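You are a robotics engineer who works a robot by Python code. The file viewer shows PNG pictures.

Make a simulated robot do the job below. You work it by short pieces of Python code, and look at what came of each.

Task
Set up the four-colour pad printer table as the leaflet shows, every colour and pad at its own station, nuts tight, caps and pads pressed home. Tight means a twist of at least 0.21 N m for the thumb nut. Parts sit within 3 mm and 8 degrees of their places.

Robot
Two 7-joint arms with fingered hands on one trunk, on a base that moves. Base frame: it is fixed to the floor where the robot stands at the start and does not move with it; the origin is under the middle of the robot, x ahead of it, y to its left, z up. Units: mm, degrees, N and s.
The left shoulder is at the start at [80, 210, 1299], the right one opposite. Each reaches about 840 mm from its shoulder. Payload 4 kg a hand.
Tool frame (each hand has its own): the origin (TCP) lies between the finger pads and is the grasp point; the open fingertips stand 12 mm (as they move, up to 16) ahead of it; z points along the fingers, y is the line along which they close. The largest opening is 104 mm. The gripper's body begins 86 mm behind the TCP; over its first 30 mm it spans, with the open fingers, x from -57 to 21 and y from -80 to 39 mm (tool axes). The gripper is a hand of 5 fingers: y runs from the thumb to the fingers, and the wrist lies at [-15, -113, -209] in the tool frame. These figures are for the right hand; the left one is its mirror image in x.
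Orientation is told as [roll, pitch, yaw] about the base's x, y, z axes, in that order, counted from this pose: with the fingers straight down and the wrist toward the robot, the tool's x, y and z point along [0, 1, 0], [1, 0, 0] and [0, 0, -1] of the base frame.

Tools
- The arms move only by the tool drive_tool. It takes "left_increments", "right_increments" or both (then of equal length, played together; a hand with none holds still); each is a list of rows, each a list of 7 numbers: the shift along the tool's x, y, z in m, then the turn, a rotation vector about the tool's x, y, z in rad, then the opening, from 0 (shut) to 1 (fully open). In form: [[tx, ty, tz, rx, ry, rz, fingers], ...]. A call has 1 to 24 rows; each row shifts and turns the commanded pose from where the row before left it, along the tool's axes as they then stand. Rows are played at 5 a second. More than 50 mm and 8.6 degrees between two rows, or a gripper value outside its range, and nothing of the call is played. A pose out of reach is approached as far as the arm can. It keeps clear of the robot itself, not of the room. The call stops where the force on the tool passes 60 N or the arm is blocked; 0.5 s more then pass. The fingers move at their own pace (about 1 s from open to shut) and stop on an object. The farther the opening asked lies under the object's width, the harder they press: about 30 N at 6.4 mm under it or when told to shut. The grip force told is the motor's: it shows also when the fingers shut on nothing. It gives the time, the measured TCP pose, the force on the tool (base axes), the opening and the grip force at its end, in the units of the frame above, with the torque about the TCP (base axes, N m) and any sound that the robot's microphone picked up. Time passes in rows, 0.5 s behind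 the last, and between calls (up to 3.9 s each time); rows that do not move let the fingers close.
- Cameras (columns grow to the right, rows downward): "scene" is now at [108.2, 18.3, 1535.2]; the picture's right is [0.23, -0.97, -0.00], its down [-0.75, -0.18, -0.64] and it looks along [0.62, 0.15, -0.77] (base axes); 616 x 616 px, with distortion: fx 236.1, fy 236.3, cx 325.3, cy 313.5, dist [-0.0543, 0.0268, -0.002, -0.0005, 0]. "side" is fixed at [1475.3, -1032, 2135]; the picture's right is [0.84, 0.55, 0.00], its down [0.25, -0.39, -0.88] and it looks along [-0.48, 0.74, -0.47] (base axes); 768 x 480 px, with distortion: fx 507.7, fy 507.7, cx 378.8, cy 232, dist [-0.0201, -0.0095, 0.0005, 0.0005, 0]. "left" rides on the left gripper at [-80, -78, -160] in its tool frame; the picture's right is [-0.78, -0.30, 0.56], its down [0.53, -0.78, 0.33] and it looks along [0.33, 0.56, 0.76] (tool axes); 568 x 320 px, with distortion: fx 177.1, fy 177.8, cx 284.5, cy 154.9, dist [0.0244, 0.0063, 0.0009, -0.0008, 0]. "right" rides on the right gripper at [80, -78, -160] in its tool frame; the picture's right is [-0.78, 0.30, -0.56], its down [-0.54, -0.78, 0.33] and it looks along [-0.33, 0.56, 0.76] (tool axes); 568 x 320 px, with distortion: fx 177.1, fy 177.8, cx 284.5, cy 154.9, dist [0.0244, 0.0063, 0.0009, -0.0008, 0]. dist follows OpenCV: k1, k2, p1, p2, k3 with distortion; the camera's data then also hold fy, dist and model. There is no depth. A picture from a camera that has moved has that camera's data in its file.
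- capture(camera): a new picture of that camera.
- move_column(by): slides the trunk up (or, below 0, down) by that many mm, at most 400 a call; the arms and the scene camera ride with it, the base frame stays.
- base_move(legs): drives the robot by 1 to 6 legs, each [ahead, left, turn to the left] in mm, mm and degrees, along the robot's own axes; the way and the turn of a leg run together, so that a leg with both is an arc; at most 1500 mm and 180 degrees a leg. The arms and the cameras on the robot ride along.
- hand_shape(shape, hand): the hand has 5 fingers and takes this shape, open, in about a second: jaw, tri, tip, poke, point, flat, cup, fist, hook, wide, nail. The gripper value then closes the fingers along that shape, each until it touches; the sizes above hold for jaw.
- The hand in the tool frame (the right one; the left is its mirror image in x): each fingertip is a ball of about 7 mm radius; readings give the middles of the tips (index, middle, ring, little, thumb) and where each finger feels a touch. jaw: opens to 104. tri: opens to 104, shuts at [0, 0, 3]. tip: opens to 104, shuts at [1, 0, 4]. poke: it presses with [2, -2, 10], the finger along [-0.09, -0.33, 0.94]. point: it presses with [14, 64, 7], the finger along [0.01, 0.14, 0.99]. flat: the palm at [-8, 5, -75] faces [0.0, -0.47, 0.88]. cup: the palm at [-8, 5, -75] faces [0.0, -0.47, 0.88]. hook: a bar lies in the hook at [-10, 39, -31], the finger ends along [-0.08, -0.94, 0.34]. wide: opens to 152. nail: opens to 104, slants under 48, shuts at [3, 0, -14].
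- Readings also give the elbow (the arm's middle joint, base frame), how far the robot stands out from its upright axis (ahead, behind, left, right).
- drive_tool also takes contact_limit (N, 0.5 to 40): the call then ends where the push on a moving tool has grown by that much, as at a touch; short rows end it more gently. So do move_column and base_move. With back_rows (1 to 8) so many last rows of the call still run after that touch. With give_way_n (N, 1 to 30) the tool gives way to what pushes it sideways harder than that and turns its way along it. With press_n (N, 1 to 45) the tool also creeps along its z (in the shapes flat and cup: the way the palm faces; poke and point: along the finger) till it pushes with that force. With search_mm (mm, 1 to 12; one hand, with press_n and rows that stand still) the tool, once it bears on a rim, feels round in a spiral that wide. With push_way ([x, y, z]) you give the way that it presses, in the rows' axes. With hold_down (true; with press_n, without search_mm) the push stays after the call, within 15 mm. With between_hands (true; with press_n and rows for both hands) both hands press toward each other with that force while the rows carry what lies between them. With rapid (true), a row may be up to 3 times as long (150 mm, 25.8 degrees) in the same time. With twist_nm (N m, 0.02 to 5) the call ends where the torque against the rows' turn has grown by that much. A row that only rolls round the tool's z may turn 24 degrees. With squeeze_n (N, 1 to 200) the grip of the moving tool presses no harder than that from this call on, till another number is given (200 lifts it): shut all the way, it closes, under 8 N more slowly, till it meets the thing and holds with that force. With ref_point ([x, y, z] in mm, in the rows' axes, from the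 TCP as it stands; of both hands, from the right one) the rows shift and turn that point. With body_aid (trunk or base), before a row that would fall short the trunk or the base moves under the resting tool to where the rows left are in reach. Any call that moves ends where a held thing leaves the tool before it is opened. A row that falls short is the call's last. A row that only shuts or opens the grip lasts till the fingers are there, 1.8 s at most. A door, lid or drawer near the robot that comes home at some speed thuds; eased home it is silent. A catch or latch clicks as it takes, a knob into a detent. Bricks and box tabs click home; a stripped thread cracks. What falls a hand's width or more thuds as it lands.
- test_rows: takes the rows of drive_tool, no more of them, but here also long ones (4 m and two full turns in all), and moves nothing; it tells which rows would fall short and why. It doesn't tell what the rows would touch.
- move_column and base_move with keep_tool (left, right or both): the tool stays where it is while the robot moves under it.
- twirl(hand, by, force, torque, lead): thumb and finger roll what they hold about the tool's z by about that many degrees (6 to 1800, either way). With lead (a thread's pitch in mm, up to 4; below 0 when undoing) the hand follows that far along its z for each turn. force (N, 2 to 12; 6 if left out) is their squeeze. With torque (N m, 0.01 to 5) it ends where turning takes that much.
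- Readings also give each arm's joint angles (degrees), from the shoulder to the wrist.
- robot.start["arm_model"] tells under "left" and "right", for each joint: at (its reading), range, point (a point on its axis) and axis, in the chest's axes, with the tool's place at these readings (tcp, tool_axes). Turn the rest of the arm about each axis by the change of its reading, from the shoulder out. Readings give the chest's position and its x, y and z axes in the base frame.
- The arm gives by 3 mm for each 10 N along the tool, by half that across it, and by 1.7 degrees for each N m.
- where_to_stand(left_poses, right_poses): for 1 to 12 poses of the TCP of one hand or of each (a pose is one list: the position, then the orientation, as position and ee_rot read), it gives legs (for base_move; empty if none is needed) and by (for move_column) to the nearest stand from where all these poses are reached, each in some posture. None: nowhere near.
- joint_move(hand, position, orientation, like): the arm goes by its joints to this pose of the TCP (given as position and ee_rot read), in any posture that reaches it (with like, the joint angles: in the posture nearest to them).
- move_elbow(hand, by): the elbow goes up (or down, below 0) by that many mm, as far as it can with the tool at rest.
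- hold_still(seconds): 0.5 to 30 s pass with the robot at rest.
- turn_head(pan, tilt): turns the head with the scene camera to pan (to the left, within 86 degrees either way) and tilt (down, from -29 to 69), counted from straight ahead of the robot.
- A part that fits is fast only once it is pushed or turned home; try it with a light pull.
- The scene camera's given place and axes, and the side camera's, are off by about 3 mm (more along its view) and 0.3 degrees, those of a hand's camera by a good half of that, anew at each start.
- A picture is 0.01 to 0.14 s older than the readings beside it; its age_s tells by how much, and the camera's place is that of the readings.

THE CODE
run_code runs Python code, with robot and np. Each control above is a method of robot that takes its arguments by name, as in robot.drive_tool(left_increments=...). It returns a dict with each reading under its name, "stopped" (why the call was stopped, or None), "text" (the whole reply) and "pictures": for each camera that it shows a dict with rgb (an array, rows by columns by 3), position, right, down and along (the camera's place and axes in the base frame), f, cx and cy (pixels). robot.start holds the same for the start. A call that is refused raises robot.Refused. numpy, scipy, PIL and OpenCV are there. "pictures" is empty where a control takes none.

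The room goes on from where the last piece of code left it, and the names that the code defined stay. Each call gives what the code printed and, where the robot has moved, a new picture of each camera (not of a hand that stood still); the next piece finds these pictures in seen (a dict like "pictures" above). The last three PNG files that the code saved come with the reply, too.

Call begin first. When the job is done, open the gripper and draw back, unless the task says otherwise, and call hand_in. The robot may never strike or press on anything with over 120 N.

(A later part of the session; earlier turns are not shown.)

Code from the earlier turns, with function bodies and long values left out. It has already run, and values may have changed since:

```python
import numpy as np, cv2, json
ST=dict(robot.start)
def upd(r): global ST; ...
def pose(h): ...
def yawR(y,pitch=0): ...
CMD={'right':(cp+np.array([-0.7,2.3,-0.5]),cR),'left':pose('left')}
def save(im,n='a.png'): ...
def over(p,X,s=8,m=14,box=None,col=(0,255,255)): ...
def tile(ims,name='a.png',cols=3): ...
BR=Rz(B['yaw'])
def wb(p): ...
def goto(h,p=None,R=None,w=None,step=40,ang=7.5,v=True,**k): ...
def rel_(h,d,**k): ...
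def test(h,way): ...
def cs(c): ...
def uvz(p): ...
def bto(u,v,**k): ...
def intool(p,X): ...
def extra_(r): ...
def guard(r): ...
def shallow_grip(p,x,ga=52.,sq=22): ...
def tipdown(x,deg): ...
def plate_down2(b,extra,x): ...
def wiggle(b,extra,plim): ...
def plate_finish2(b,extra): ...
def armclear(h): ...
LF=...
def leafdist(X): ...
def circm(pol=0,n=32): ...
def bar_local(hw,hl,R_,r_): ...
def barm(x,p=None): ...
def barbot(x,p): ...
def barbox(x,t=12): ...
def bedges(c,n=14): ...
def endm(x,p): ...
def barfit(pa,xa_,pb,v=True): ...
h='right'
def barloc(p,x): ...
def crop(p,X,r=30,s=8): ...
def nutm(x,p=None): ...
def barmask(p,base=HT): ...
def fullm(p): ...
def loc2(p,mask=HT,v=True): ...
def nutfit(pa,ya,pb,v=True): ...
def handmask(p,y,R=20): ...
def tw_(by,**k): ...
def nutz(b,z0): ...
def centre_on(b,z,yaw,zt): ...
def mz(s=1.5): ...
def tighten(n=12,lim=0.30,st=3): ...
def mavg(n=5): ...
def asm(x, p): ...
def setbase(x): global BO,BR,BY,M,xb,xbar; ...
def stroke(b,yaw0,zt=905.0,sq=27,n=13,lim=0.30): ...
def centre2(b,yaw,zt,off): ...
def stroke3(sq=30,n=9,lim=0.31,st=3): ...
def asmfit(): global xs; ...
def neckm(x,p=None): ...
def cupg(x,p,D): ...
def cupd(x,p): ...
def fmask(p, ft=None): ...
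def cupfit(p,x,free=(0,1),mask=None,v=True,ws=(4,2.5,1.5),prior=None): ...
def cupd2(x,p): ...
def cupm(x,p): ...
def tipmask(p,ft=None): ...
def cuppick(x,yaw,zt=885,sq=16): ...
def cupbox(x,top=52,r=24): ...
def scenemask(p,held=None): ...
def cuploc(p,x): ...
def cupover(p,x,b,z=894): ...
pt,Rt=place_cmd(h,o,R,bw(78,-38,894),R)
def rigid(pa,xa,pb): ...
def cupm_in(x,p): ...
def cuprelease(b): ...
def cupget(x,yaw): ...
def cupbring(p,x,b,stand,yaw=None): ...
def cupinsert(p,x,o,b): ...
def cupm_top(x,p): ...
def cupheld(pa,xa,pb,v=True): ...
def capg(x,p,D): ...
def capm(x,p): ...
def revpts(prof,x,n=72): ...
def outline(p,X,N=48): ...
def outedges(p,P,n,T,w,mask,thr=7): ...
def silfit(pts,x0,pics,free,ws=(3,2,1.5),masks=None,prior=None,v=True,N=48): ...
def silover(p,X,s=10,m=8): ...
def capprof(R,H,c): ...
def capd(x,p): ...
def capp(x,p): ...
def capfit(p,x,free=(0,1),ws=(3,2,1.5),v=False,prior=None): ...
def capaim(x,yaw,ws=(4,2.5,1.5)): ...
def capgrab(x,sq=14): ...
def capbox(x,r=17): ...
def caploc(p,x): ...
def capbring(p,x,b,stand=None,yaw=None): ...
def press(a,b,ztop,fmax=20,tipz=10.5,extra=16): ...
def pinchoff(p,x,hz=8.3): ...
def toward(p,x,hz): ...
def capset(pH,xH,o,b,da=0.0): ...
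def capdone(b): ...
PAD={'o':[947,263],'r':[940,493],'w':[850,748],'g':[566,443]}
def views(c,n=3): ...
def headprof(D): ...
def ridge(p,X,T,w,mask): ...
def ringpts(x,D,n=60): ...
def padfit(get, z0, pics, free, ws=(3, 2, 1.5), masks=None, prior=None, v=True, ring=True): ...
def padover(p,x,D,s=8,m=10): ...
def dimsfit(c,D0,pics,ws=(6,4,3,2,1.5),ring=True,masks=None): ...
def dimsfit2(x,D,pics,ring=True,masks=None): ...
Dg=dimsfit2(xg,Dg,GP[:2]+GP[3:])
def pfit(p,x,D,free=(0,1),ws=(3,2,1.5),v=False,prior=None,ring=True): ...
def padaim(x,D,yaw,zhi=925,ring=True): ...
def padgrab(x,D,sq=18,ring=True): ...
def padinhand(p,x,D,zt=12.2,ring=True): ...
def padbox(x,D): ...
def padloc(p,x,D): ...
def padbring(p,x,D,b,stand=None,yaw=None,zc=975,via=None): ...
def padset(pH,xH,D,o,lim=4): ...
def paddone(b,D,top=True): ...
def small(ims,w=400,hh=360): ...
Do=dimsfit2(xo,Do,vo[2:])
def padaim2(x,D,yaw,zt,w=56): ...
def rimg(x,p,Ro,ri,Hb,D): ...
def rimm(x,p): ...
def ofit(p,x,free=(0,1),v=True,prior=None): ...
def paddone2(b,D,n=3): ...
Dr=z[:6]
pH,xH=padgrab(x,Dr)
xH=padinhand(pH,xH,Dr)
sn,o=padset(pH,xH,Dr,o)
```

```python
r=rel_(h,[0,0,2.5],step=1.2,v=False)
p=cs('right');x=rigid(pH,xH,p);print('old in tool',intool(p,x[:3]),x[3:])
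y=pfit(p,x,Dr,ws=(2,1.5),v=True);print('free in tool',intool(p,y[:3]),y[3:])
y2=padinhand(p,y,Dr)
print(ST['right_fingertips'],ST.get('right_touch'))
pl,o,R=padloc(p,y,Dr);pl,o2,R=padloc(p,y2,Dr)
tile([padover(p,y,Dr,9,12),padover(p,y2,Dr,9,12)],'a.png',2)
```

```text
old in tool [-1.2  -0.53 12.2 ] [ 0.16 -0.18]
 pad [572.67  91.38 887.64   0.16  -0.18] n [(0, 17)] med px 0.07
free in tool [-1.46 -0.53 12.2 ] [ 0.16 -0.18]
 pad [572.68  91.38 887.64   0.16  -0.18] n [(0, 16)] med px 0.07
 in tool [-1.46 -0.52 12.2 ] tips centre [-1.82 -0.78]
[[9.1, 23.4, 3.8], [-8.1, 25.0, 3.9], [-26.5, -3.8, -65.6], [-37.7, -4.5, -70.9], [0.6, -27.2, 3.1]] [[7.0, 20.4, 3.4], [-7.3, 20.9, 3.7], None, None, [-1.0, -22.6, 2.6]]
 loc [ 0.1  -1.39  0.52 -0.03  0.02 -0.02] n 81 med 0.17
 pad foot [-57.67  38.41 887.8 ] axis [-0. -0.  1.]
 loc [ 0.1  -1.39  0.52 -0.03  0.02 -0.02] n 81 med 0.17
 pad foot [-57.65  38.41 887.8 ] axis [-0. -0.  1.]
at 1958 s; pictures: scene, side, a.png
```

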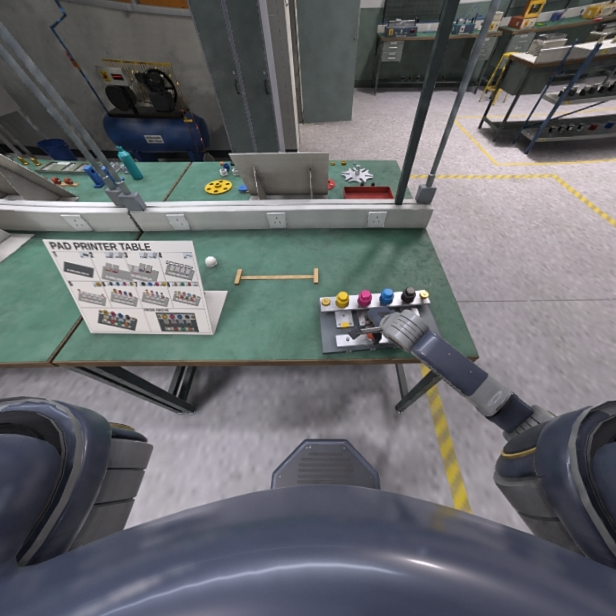

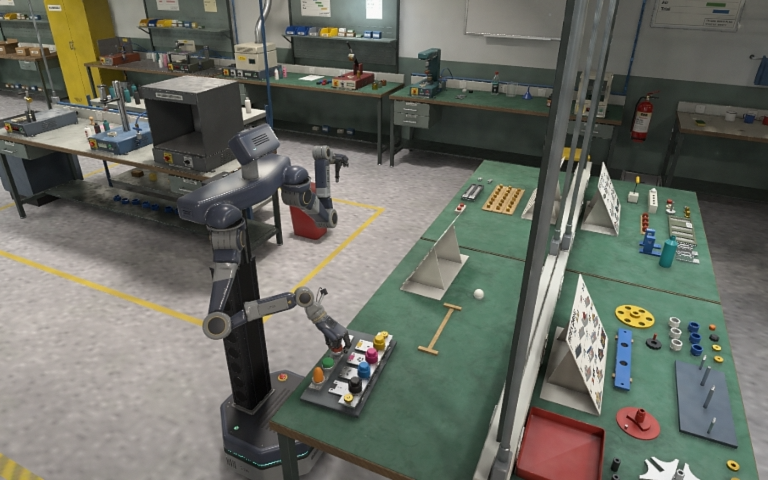

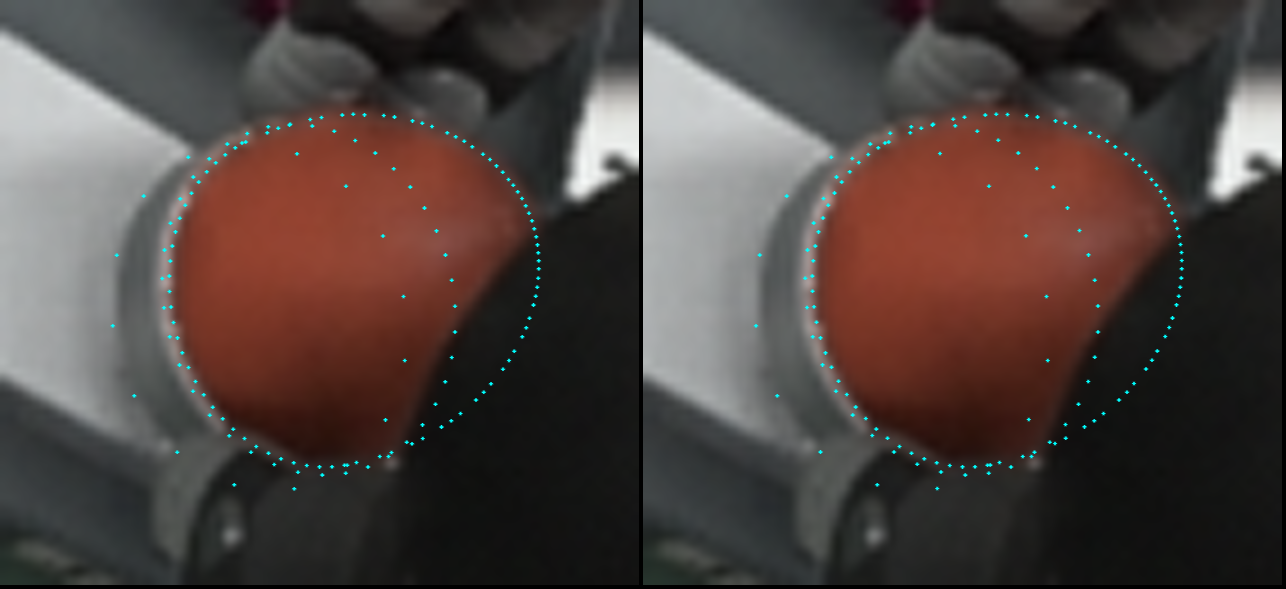

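```python
def meanM(n=4):
    M=[];F=[]
    for i in range(n):
        r=upd(robot.hold_still(seconds=0.5));M.append(r['right_torque']);F.append(r['right_mean force'])
    return np.mean(F,0),np.mean(M,0)
print([k for k in ST.keys() if k.startswith('right')])
F0,M0=meanM();print(F0,M0*1000,pose(h)[0],CMD[h][0])
for i in range(8):
    r=rel_(h,[0,0,-0.9],step=0.9,v=False);print(r['right_position'],r['right_force'],r['right_torque'],extra_(r))
    if r['right_force'][2]-F0[2]>6.5 or 'snap' in r['text']: break
F1,M1=meanM();dF=F1-F0;dM=(M1-M0)*1000;print(dF,dM)
rz=-12.2
rx=(-dM[1]+rz*dF[0])/dF[2];ry=(dM[0]+rz*dF[1])/dF[2]
print('contact rel TCP (world)',rx,ry,'base axes',BR.T@np.array([rx,ry,0]))
t,Rt=pose(h);print('pad centre rel TCP base axes',BR.T@(Rt@np.array([-1.4,-0.5,12.2])))
```

```text
['right_position', 'right_ee_rot', 'right_force', 'right_moment', 'right_width', 'right_grip_force', 'right_shape', 'right_fingertips', 'right_joint angles', 'right_elbow', "right joints allow a turn about the tool's z of", 'right_mean force', 'right_touch']
Traceback (most recent call last):
  File "code187", line 7, in <module>
    F0,M0=meanM();print(F0,M0*1000,pose(h)[0],CMD[h][0])
          ~~~~~^^
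  File "code187", line 4, in meanM
    r=upd(robot.hold_still(seconds=0.5));M.append(r['right_torque']);F.append(r['right_mean force'])
                                                  ~^^^^^^^^^^^^^^^^
KeyError: 'right_torque'
at 1960 s; pictures: scene, side
```

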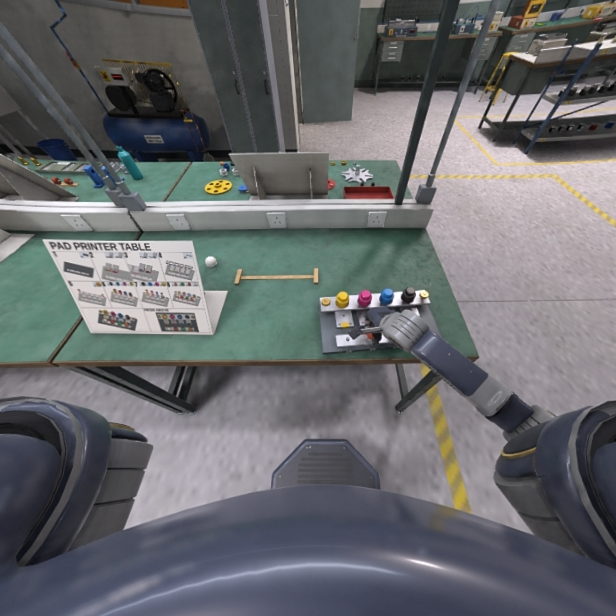

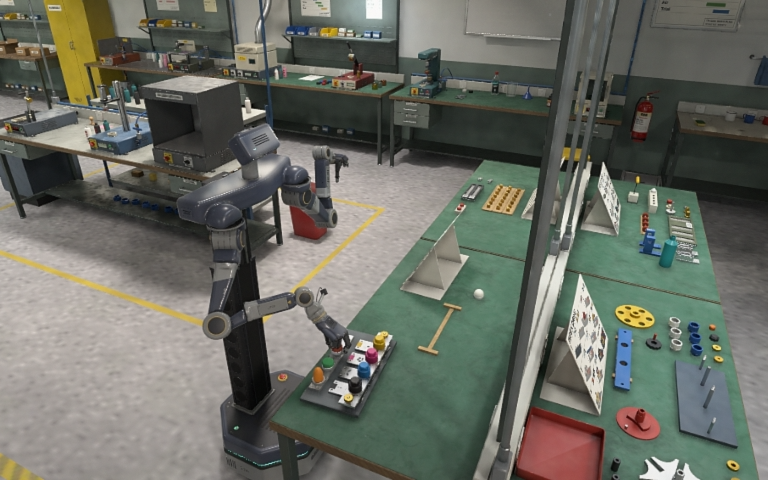

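```python
def meanM(n=6):
    M=[];F=[]
    for i in range(n):
        r=upd(robot.hold_still(seconds=0.5));M.append(r['right_moment']);F.append(r['right_mean force'])
    return np.mean(F,0),np.mean(M,0),np.std(M,0)
F0,M0,s0=meanM();print(F0,M0*1000,s0*1000,pose(h)[0],CMD[h][0])
for i in range(8):
    r=rel_(h,[0,0,-0.9],step=0.9,v=False);print(r['right_position'],r['right_force'],r['right_moment'],extra_(r))
    if r['right_force'][2]-F0[2]>6.5 or 'snap' in r['text']: break
F1,M1,s1=meanM();dF=F1-F0;dM=(M1-M0)*1000;print(dF,dM,s1*1000)
rz=-12.2
rx=(-dM[1]+rz*dF[0])/dF[2];ry=(dM[0]+rz*dF[1])/dF[2]
print('contact rel TCP (world)',rx,ry,'base axes',BR.T@np.array([rx,ry,0]))
t,Rt=pose(h);print('pad centre rel TCP base axes',BR.T@(Rt@np.array([-1.4,-0.5,12.2])))
```

```text
[-0.02  0.14 -0.96] [10.   -3.33  1.67] [20.   20.55 22.67] [572.4  92.8 901. ] [572.92  92.22 902.69]
[573.4, 93.3, 899.9] [-0.2, -0.4, -1.4] [0.0, 0.01, 0.01] []
[573.3, 93.3, 899.5] [-0.7, 0.0, 0.0] [-0.01, -0.01, 0.02] []
[572.0, 91.2, 899.8] [-0.5, -0.4, 3.0] [0.02, 0.02, -0.03] []
[572.0, 91.3, 899.6] [0.3, 0.6, 2.8] [0.01, 0.0, 0.01] []
[572.6, 91.7, 895.9] [-0.1, 0.6, -0.8] [0.01, -0.01, -0.01] []
[572.6, 91.7, 895.4] [-0.7, 0.7, 0.1] [-0.02, 0.03, -0.01] []
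[571.8, 92.6, 894.8] [-0.3, 0.5, 0.5] [0.02, 0.0, 0.02] []
[572.5, 92.9, 893.1] [-0.4, 1.8, 0.3] [0.04, -0.01, -0.04] []
[-0.22  1.16  1.01] [15.   18.33 -6.67] [18.93  9.57 27.54]
contact rel TCP (world) -15.59170812603648 0.8640132669983422 base axes [-15.04   4.21   0.  ]
pad centre rel TCP base axes [ -0.48  -1.42 -12.2 ]
at 1974 s; pictures: scene, right, side
```

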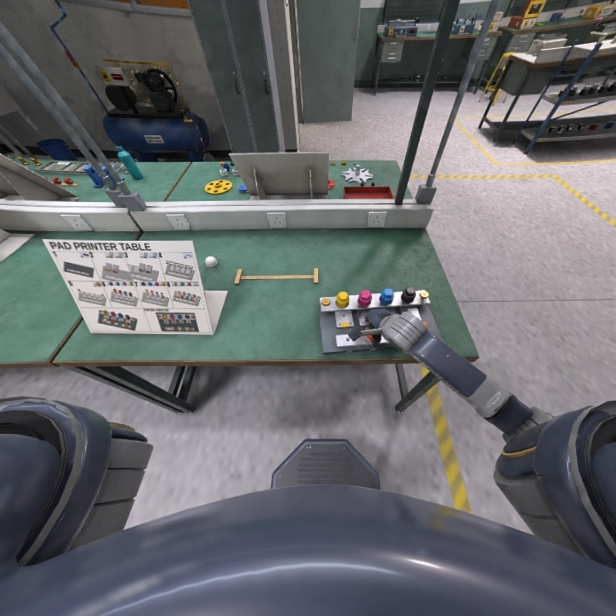

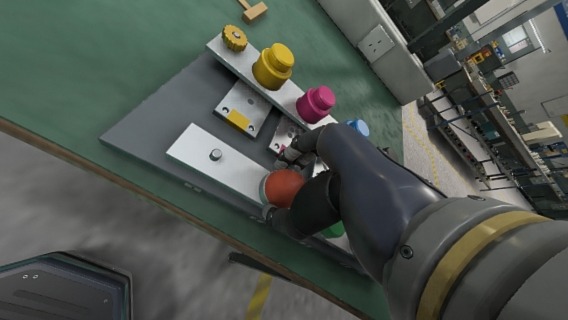

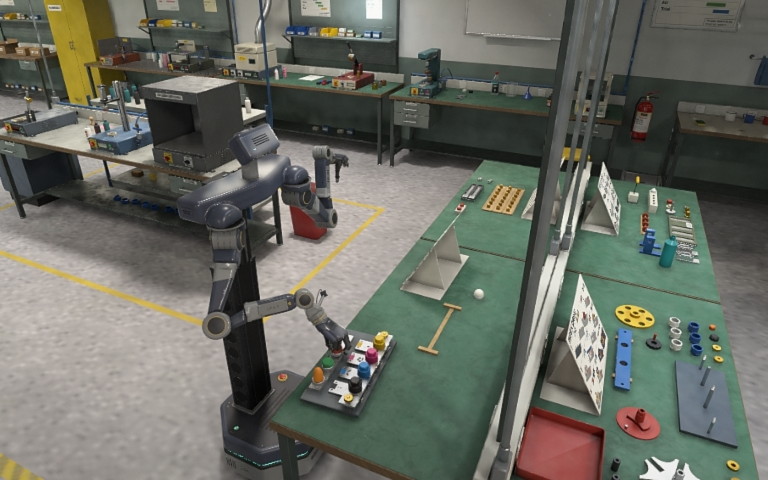

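```python
for i in range(8):
    r=rel_(h,[0,0,-0.9],step=0.9,v=False);print(r['right_position'],r['right_force'],r['right_moment'],extra_(r))
    if r['right_force'][2]>9 or 'snap' in r['text']: break
p4=cs('right');x4=rigid(pH,xH,p4);x4=pfit(p4,x4,Dr,v=True);pl,o,R=padloc(p4,x4,Dr)
r=upd(robot.hold_still(seconds=0.6));print(r['right_mean force'],r.get('right_touch'),extra_(r))
save(padover(p4,x4,Dr,10,20),'a.png')
```

```text
[572.4, 93.1, 892.9] [-0.6, 2.5, -0.4] [0.03, -0.01, -0.01] []
[571.4, 93.0, 891.3] [-1.1, 1.7, 0.5] [0.02, -0.01, 0.01] []
[572.5, 92.2, 890.7] [-0.6, 2.1, 1.4] [0.0, -0.02, 0.0] []
  >> ['heard: snap']
[572.5, 92.6, 890.7] [-0.6, 1.2, 3.2] [0.0, 0.02, -0.01] ['heard: snap']
 pad [571.62  91.67 879.39   0.07  -0.21] n [(0, 15)] med px 0.09
 loc [-0.3  -1.38  2.01 -0.15  0.01  0.04] n 77 med 0.16
 pad foot [-58.31  38.61 878.07] axis [-0.  0.  1.]
[-1.84, 1.64, 3.54] [[6.3, 18.8, 4.5], [-8.3, 20.3, 4.1], None, None, [-1.2, -21.2, 2.2]] []
at 1980 s; pictures: scene, side, a.png
```

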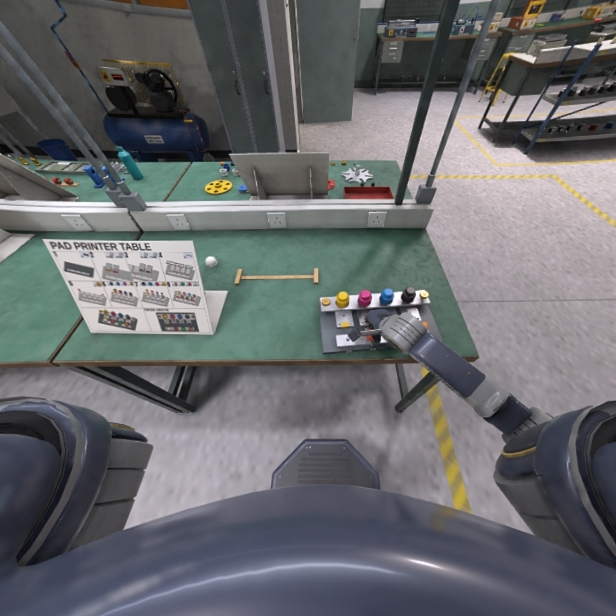

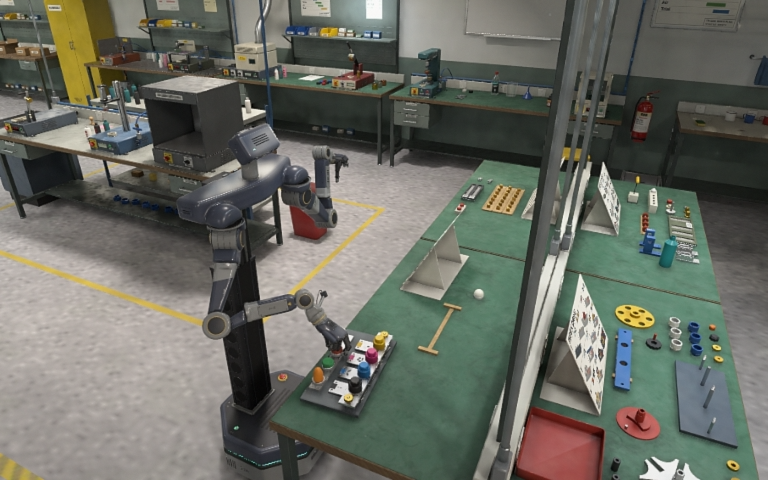

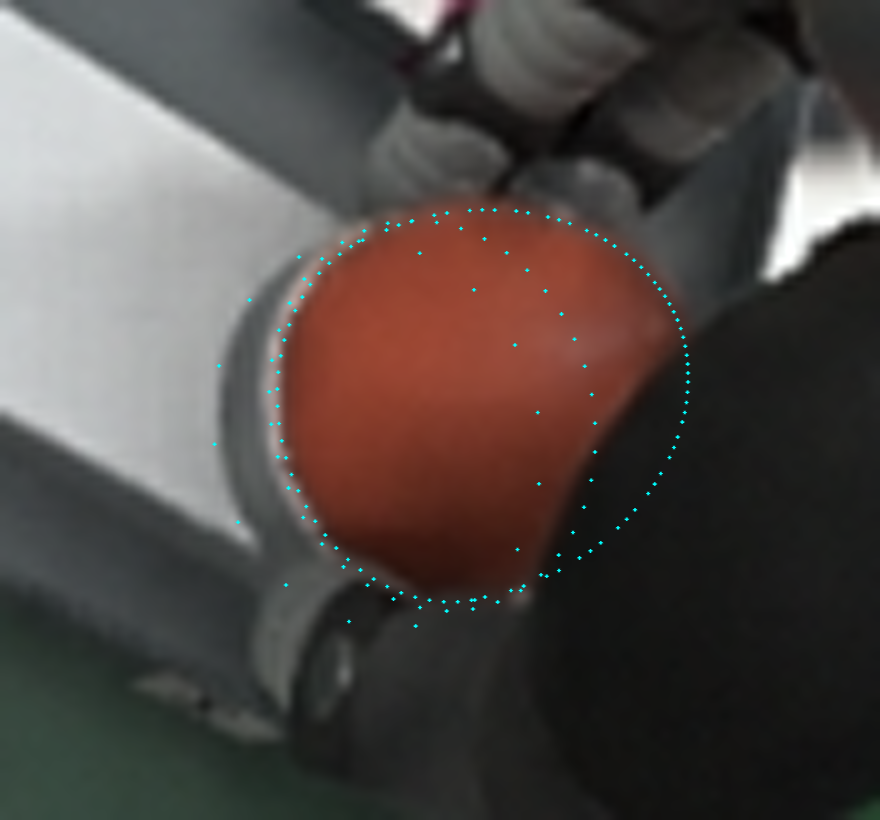

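```python
pl=paddone2(38,Dr,n=2)
save(over(pl,fullm(pl)[0],s=3,box=(50,40,400,320)),'b.png')
```

```text
push [0.5, 1.0, 5.2] [572.4, 92.7, 890.5] []
push [-0.2, 1.0, 9.2] [572.4, 92.6, 890.3] []
 loc [-0.88 -0.15  0.09 -0.15 -0.08  0.05] n 90 med 0.17
at 1989 s; pictures: scene, right, side, b.png
```

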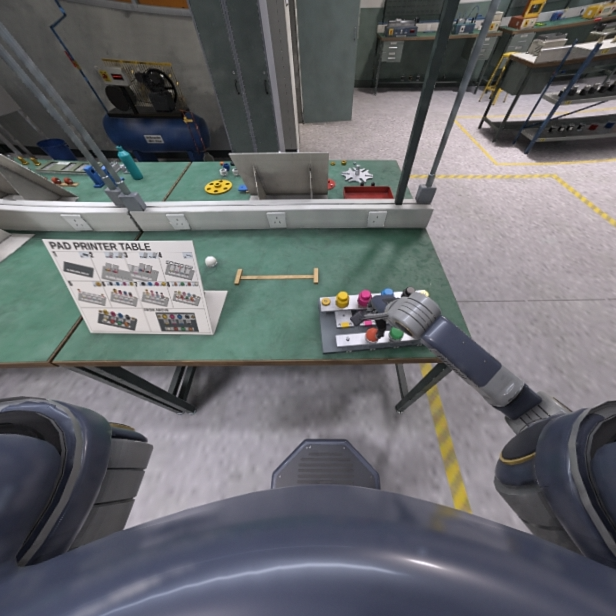

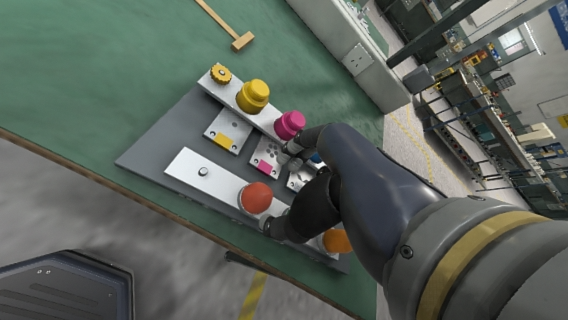

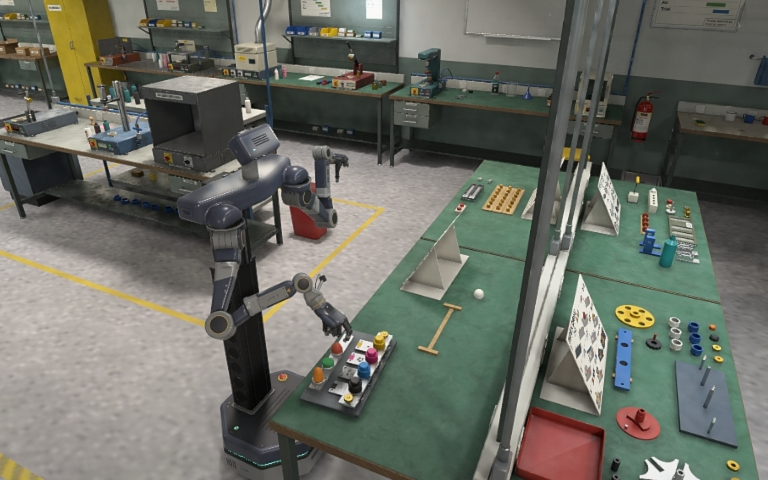

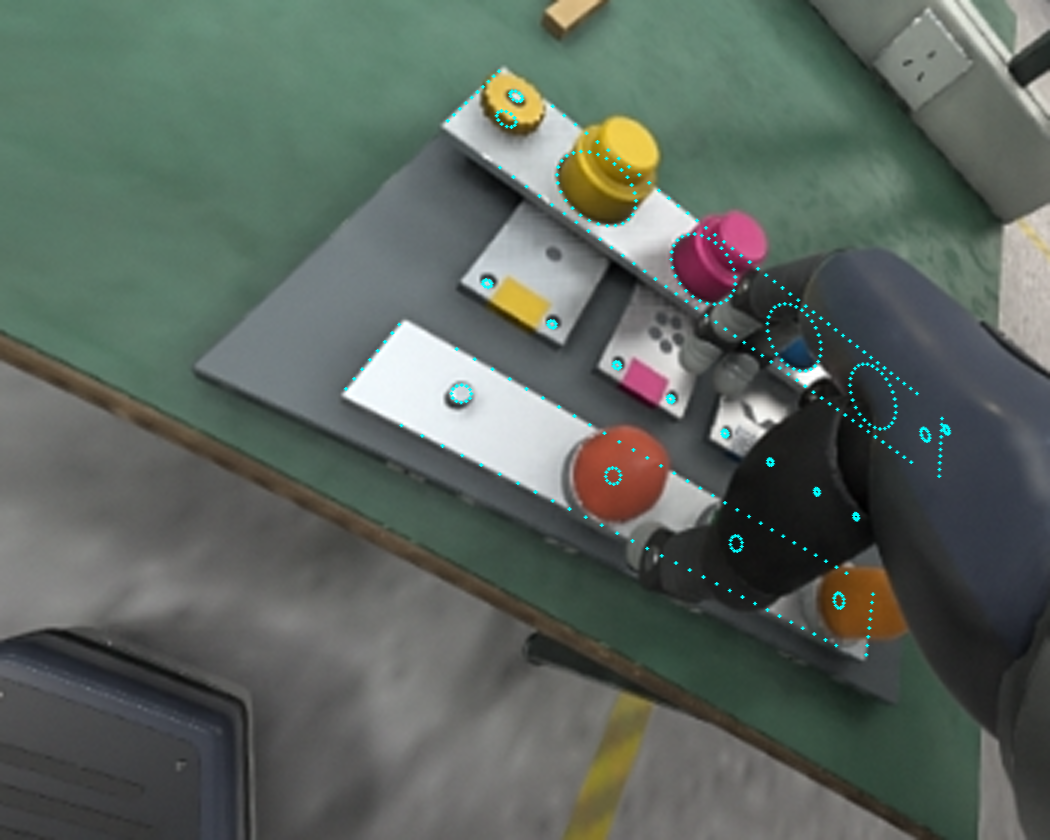

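```python
V=views(PAD['w']);print(len(V),[(round(a),round(d)) for a,d,p in V])
near=[v for v in V if v[1]<520]
sel=[near[int(i)][2] for i in np.linspace(0,len(near)-1,min(8,len(near)))]
D0=np.array([21.1,11.7,20.2,28,2,2])
Dw,xw=dimsfit(PAD['w'],D0,sel,ring=False)
tile([padover(p,xw,Dw,8,8) for p in sel],'a.png',4)
```

```text
4 [(61, 299), (70, 285), (87, 154), (89, 242)]
 pad [ 21.1   11.32  22.41  33.58   1.65   2.01 852.23 744.05] n [(27, 0), (25, 0), (17, 0), (0, 0)] med px 0.14
at 1989 s; pictures: none, as the robot has not moved
```

```python
print(len(sel));ims=[padover(p,xw,Dw,8,8) for p in sel];print([np.array(i).shape for i in ims])
tile(ims[:2],'a.png',2)
print(uvz([852,744,850]),LF.min(0),LF.max(0),LF.shape)
for yaw in (30,45,60,75,90):
    R=yawR(yaw);t=np.array([852,744,862.])
    cam=t+R@[80,-78,-160];wr=t+R@[-15,-113,-209];th=t+R@[0,-45,0]
    print(yaw,'cam',cam,round(leafdist(cam[None])),'wrist',wr,round(leafdist(wr[None])),'thumb',round(leafdist(th[None])))
    print(robot.where_to_stand(right_poses=[[852,744,862,0,0,yaw],[852,744,960,0,0,yaw]])['text'])
print(ST['robot x, y, heading'],pose('left'))
```

```text
4
[(512, 744, 3), (464, 592, 3), (768, 816, 3), (520, 568, 3)]
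[434.66 887.52 850.  ] [492.41 600.3  858.95] [ 731.14 1051.06 1119.12] (512, 3)
30 cam [ 744.45  774.28 1022.  ] 98 wrist [ 761.64  674.51 1071.  ] 94 thumb 83
legs: [[375.0, 300.0, 0.0]]
by: 0.0
45 cam [ 740.28  745.41 1022.  ] 75 wrist [ 782.7   653.49 1071.  ] 111 thumb 89
legs: [[375.0, 300.0, 0.0]]
by: 0.0
60 cam [ 743.72  716.45 1022.  ] 65 wrist [ 808.49  638.64 1071.  ] 133 thumb 98
legs: [[375.0, 300.0, 0.0]]
by: 0.0
75 cam [ 754.54  689.36 1022.  ] 74 wrist [ 837.24  630.97 1071.  ] 160 thumb 109
legs: [[300.0, 375.0, 0.0]]
by: -100.0
90 cam [ 772.  666. 1022.] 96 wrist [ 867.  631. 1071.] 188 thumb 121
legs: [[375.0, 300.0, 0.0]]
by: -100.0
[94.5, 179.2, 6.8] (array([  37.5,  857.1, 1221.4]), array([[-0.98, -0.19, -0.07],
       [-0.21,  0.92,  0.33],
       [ 0.  ,  0.34, -0.94]]))
at 1991 s; pictures: scene, side, a.png
```

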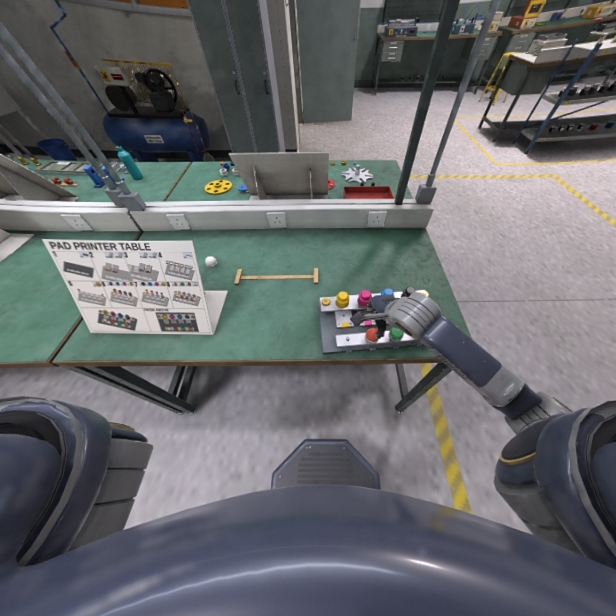

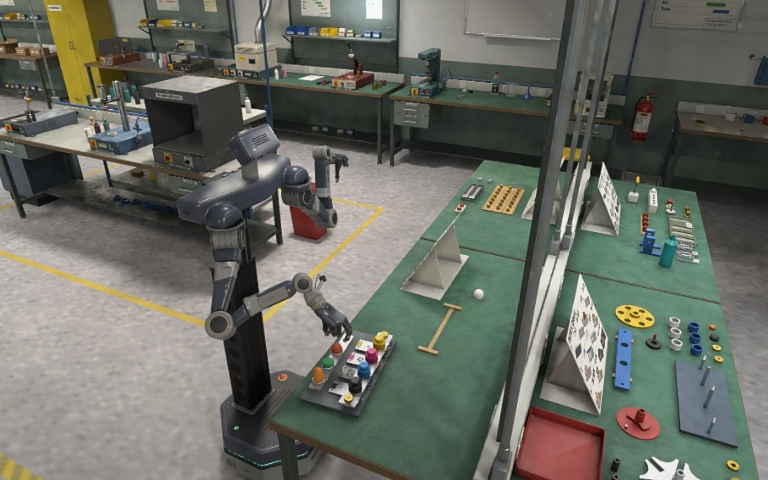

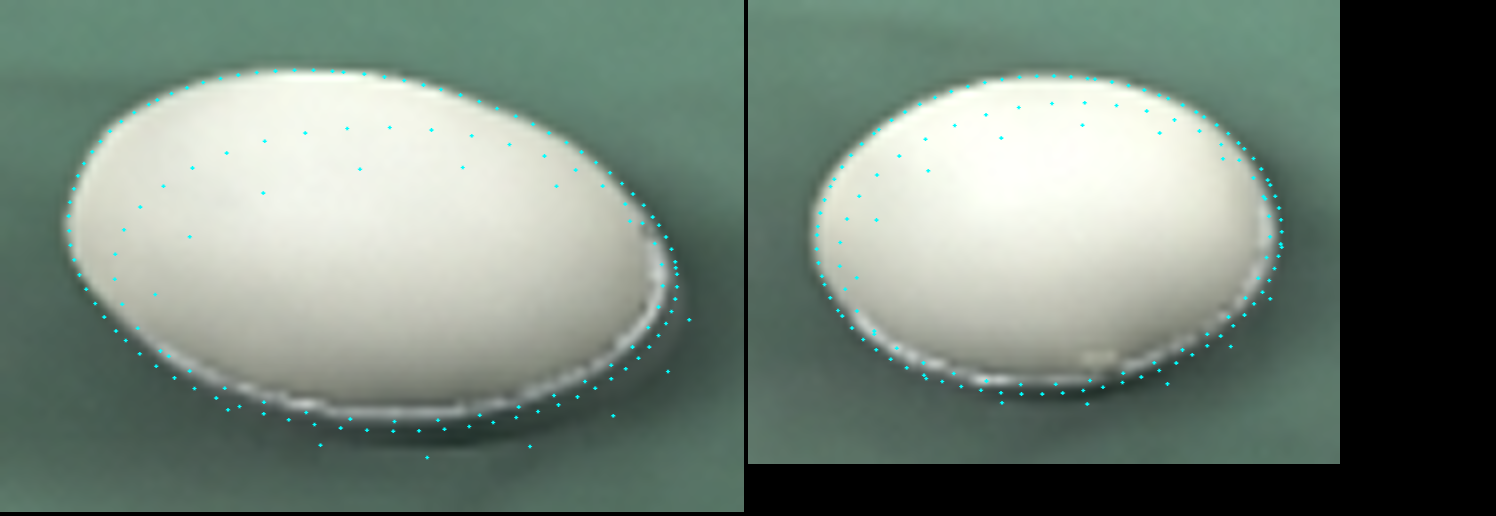

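```python
Dw,xw=dimsfit([852,745],np.array([21.1,11.7,20.2,33,1.8,2.0]),sel[:3],ring=True,ws=(3,2.5,2,1.5,1.5))
tile([padover(p,xw,Dw,6,8) for p in sel],'a.png',2)
goto(h,np.r_[CMD[h][0][:2],1010],step=15,v=False)
guard(bto(-250,600));print(pose(h)[0],armclear(h))
guard(bto(-92,760));print(pose(h)[0],armclear(h),ST['right_joint angles'])
for yaw in (75,90,100):
    print(yaw);test(h,[(np.array([880,520,1000.]),yawR(yaw),None),(np.array([880,744,980.]),yawR(yaw),None),(np.array([852,744,940.]),yawR(yaw),None),(np.array([852,744,860.]),yawR(yaw),None)])
```

```text
pad [ 21.1   13.4   21.67  39.76   2.16   0.85 852.2  743.84] n [(33, 0), (33, 0), (34, 0)] med px 0.18
base [208.0, 373.4, 7.2] [-250.71  600.56] None
[ 682.6  288.4 1009.2] 329.36501587808704
base [347.9, 544.3, 7.1] [-90.49 752.58] None
[ 821.9  463.4 1008.7] 193.84480747983494 [52.8, 47.9, -83.9, 116.0, 25.7, -85.0, 43.8]
75
every row is in reach
right fingertips at the last pose, as now bent (base frame): [[852.0, 780.0, 857.0], [870.0, 776.0, 857.0], [874.0, 730.0, 917.0], [884.0, 725.0, 923.0], [842.0, 707.0, 858.0]]
90
every row is in reach
right fingertips at the last pose, as now bent (base frame): [[843.0, 779.0, 857.0], [861.0, 779.0, 858.0], [877.0, 736.0, 917.0], [888.0, 734.0, 923.0], [852.0, 706.0, 858.0]]
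100
every row is in reach
right fingertips at the last pose, as now bent (base frame): [[837.0, 777.0, 857.0], [854.0, 780.0, 858.0], [877.0, 740.0, 917.0], [889.0, 740.0, 923.0], [858.0, 707.0, 858.0]]
at 1999 s; pictures: scene, right, left, side, a.png
```

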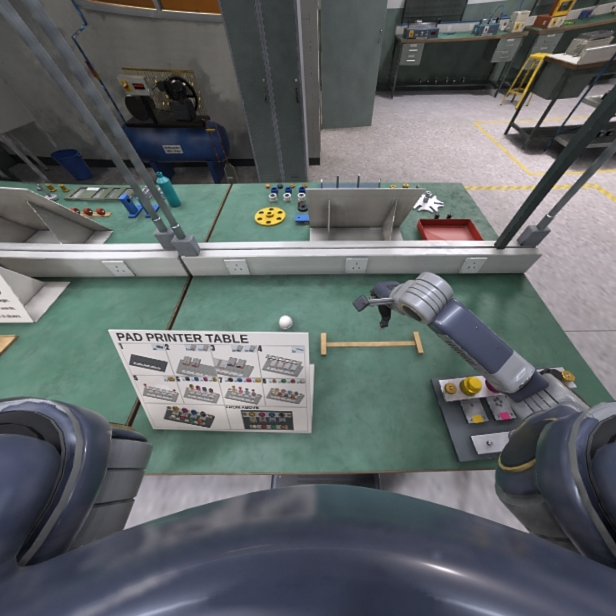

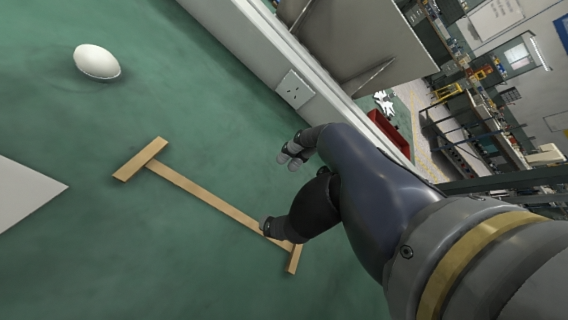

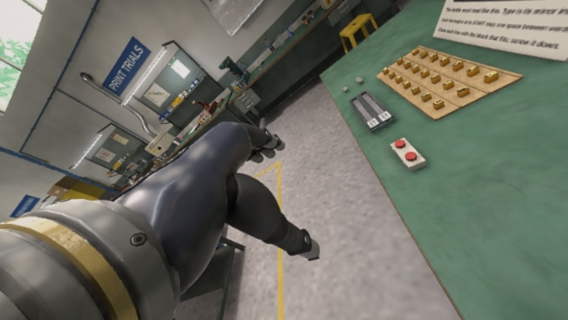

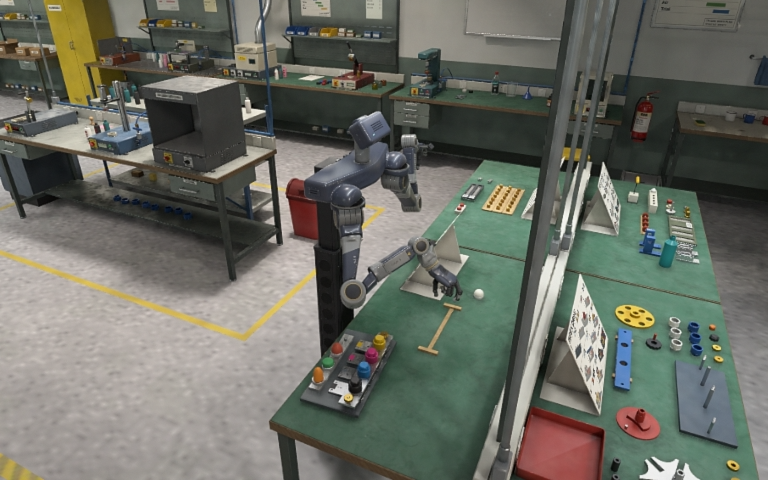

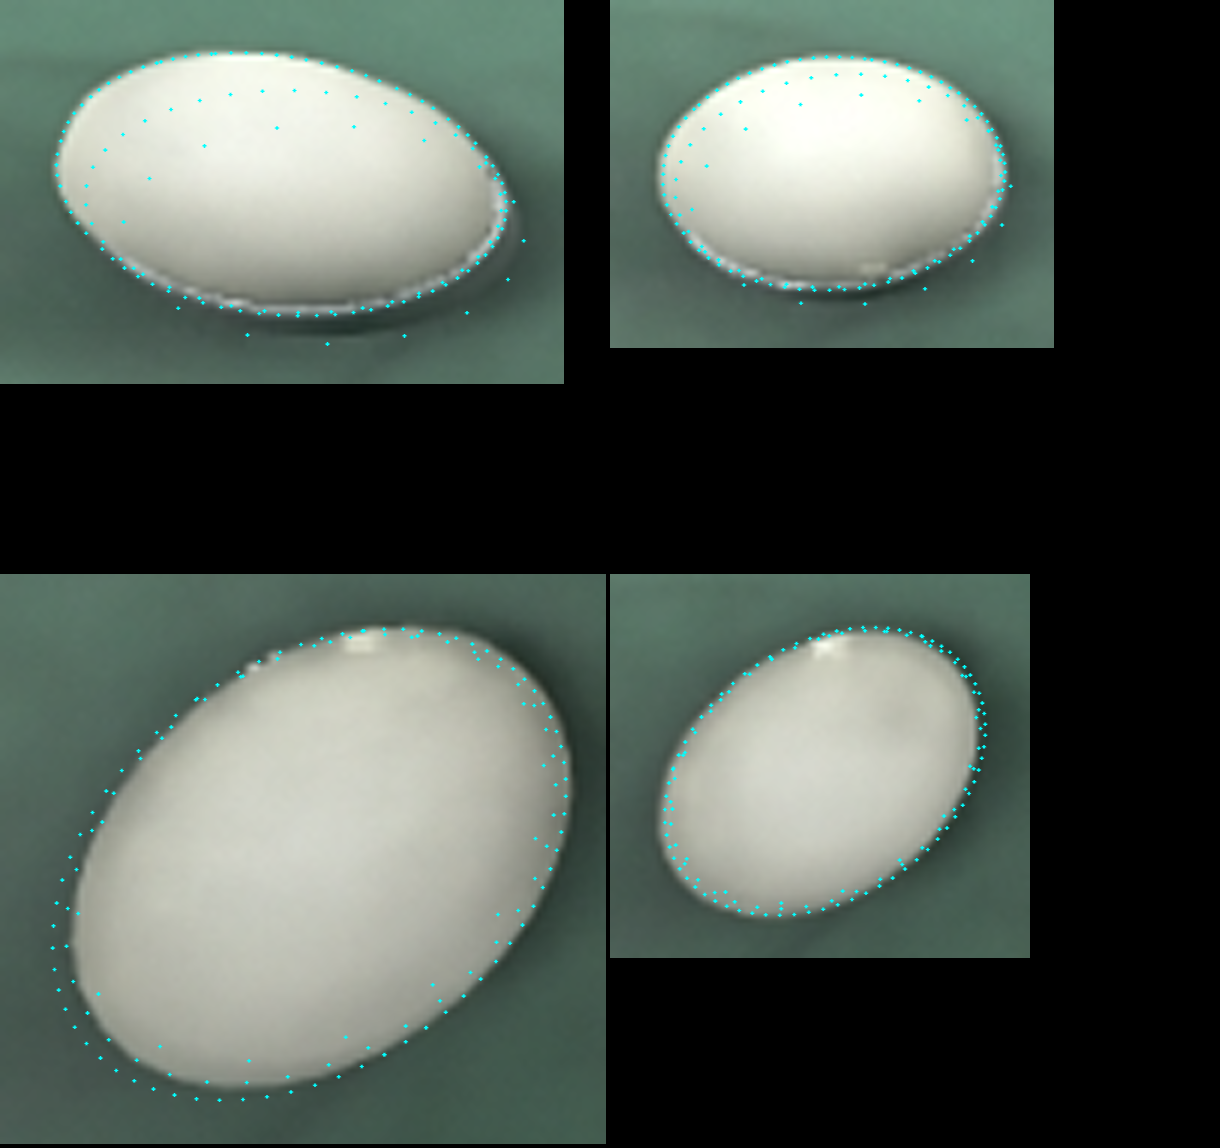

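```python
PW=[cs('right')]
def clr():
    t,R=pose(h);cam=t+R@[80,-78,-160]
    print(' arm %.0f cam %.0f'%(armclear(h),leafdist(cam[None])),'elbow',ST['right_elbow'],'q',ST['right_joint angles']);return min(armclear(h),leafdist(cam[None])+30)
guard(goto(h,[880,520,1000],yawR(50),step=20,v=False));clr();PW.append(cs('right'))
guard(goto(h,[890,600,990],yawR(92),step=20,v=False));clr();PW.append(cs('right'))
for tgt in ([890,680,975],[885,744,955],[865,744,935]):
    guard(goto(h,tgt,yawR(92),step=15,v=False,contact_limit=None) if False else goto(h,tgt,yawR(92),step=15,v=False));c=clr();PW.append(cs('right'))
    if c<105: break
```

```text
arm 220 cam 143 elbow [640.8, 182.5, 1140.0] q [42.7, 57.9, -78.1, 93.2, 57.5, -64.4, 0.6]
 arm 218 cam 166 elbow [705.4, 264.2, 1167.4] q [21.1, 64.6, -70.7, 64.3, 87.3, -69.8, -51.9]
 arm 189 cam 130 elbow [723.7, 324.2, 1178.4] q [7.1, 66.4, -70.2, 53.1, 87.0, -64.3, -49.9]
 arm 177 cam 124 elbow [722.0, 382.3, 1182.1] q [-4.9, 67.7, -69.7, 41.3, 88.4, -59.4, -50.8]
 arm 154 cam 107 elbow [719.1, 376.4, 1164.7] q [-3.2, 64.2, -71.3, 46.2, 85.6, -56.9, -48.0]
at 2010 s; pictures: scene, right, side
```

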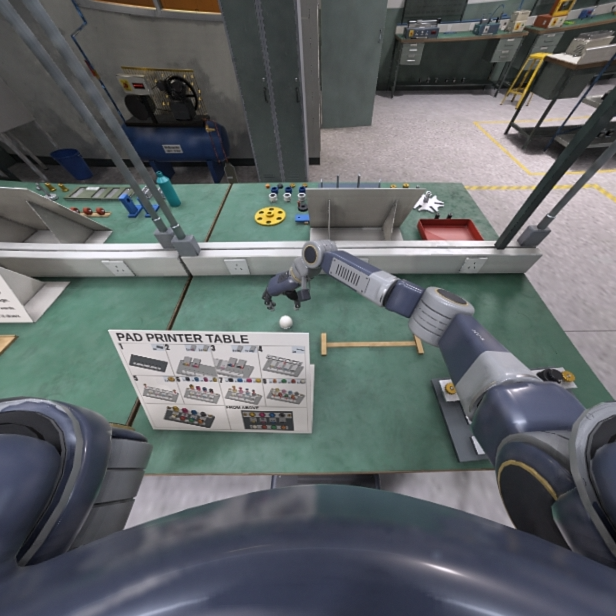

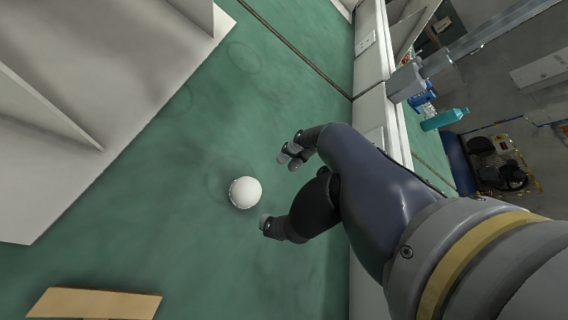

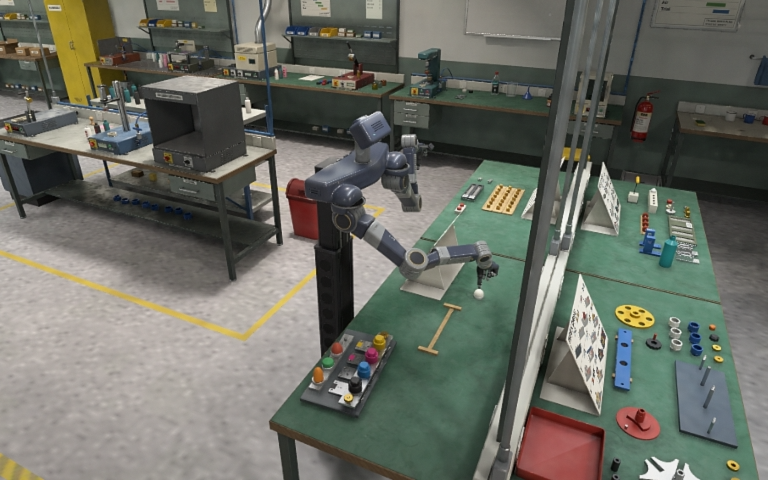

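```python
D0=np.array([21.1,11.8,20.3,33,1.8,2.0])
tile([padover(p,np.r_[852,744,850,0,0],D0,9,10) for p in PW],'a.png',3)
```

```text
at 2010 s; pictures: a.png
```

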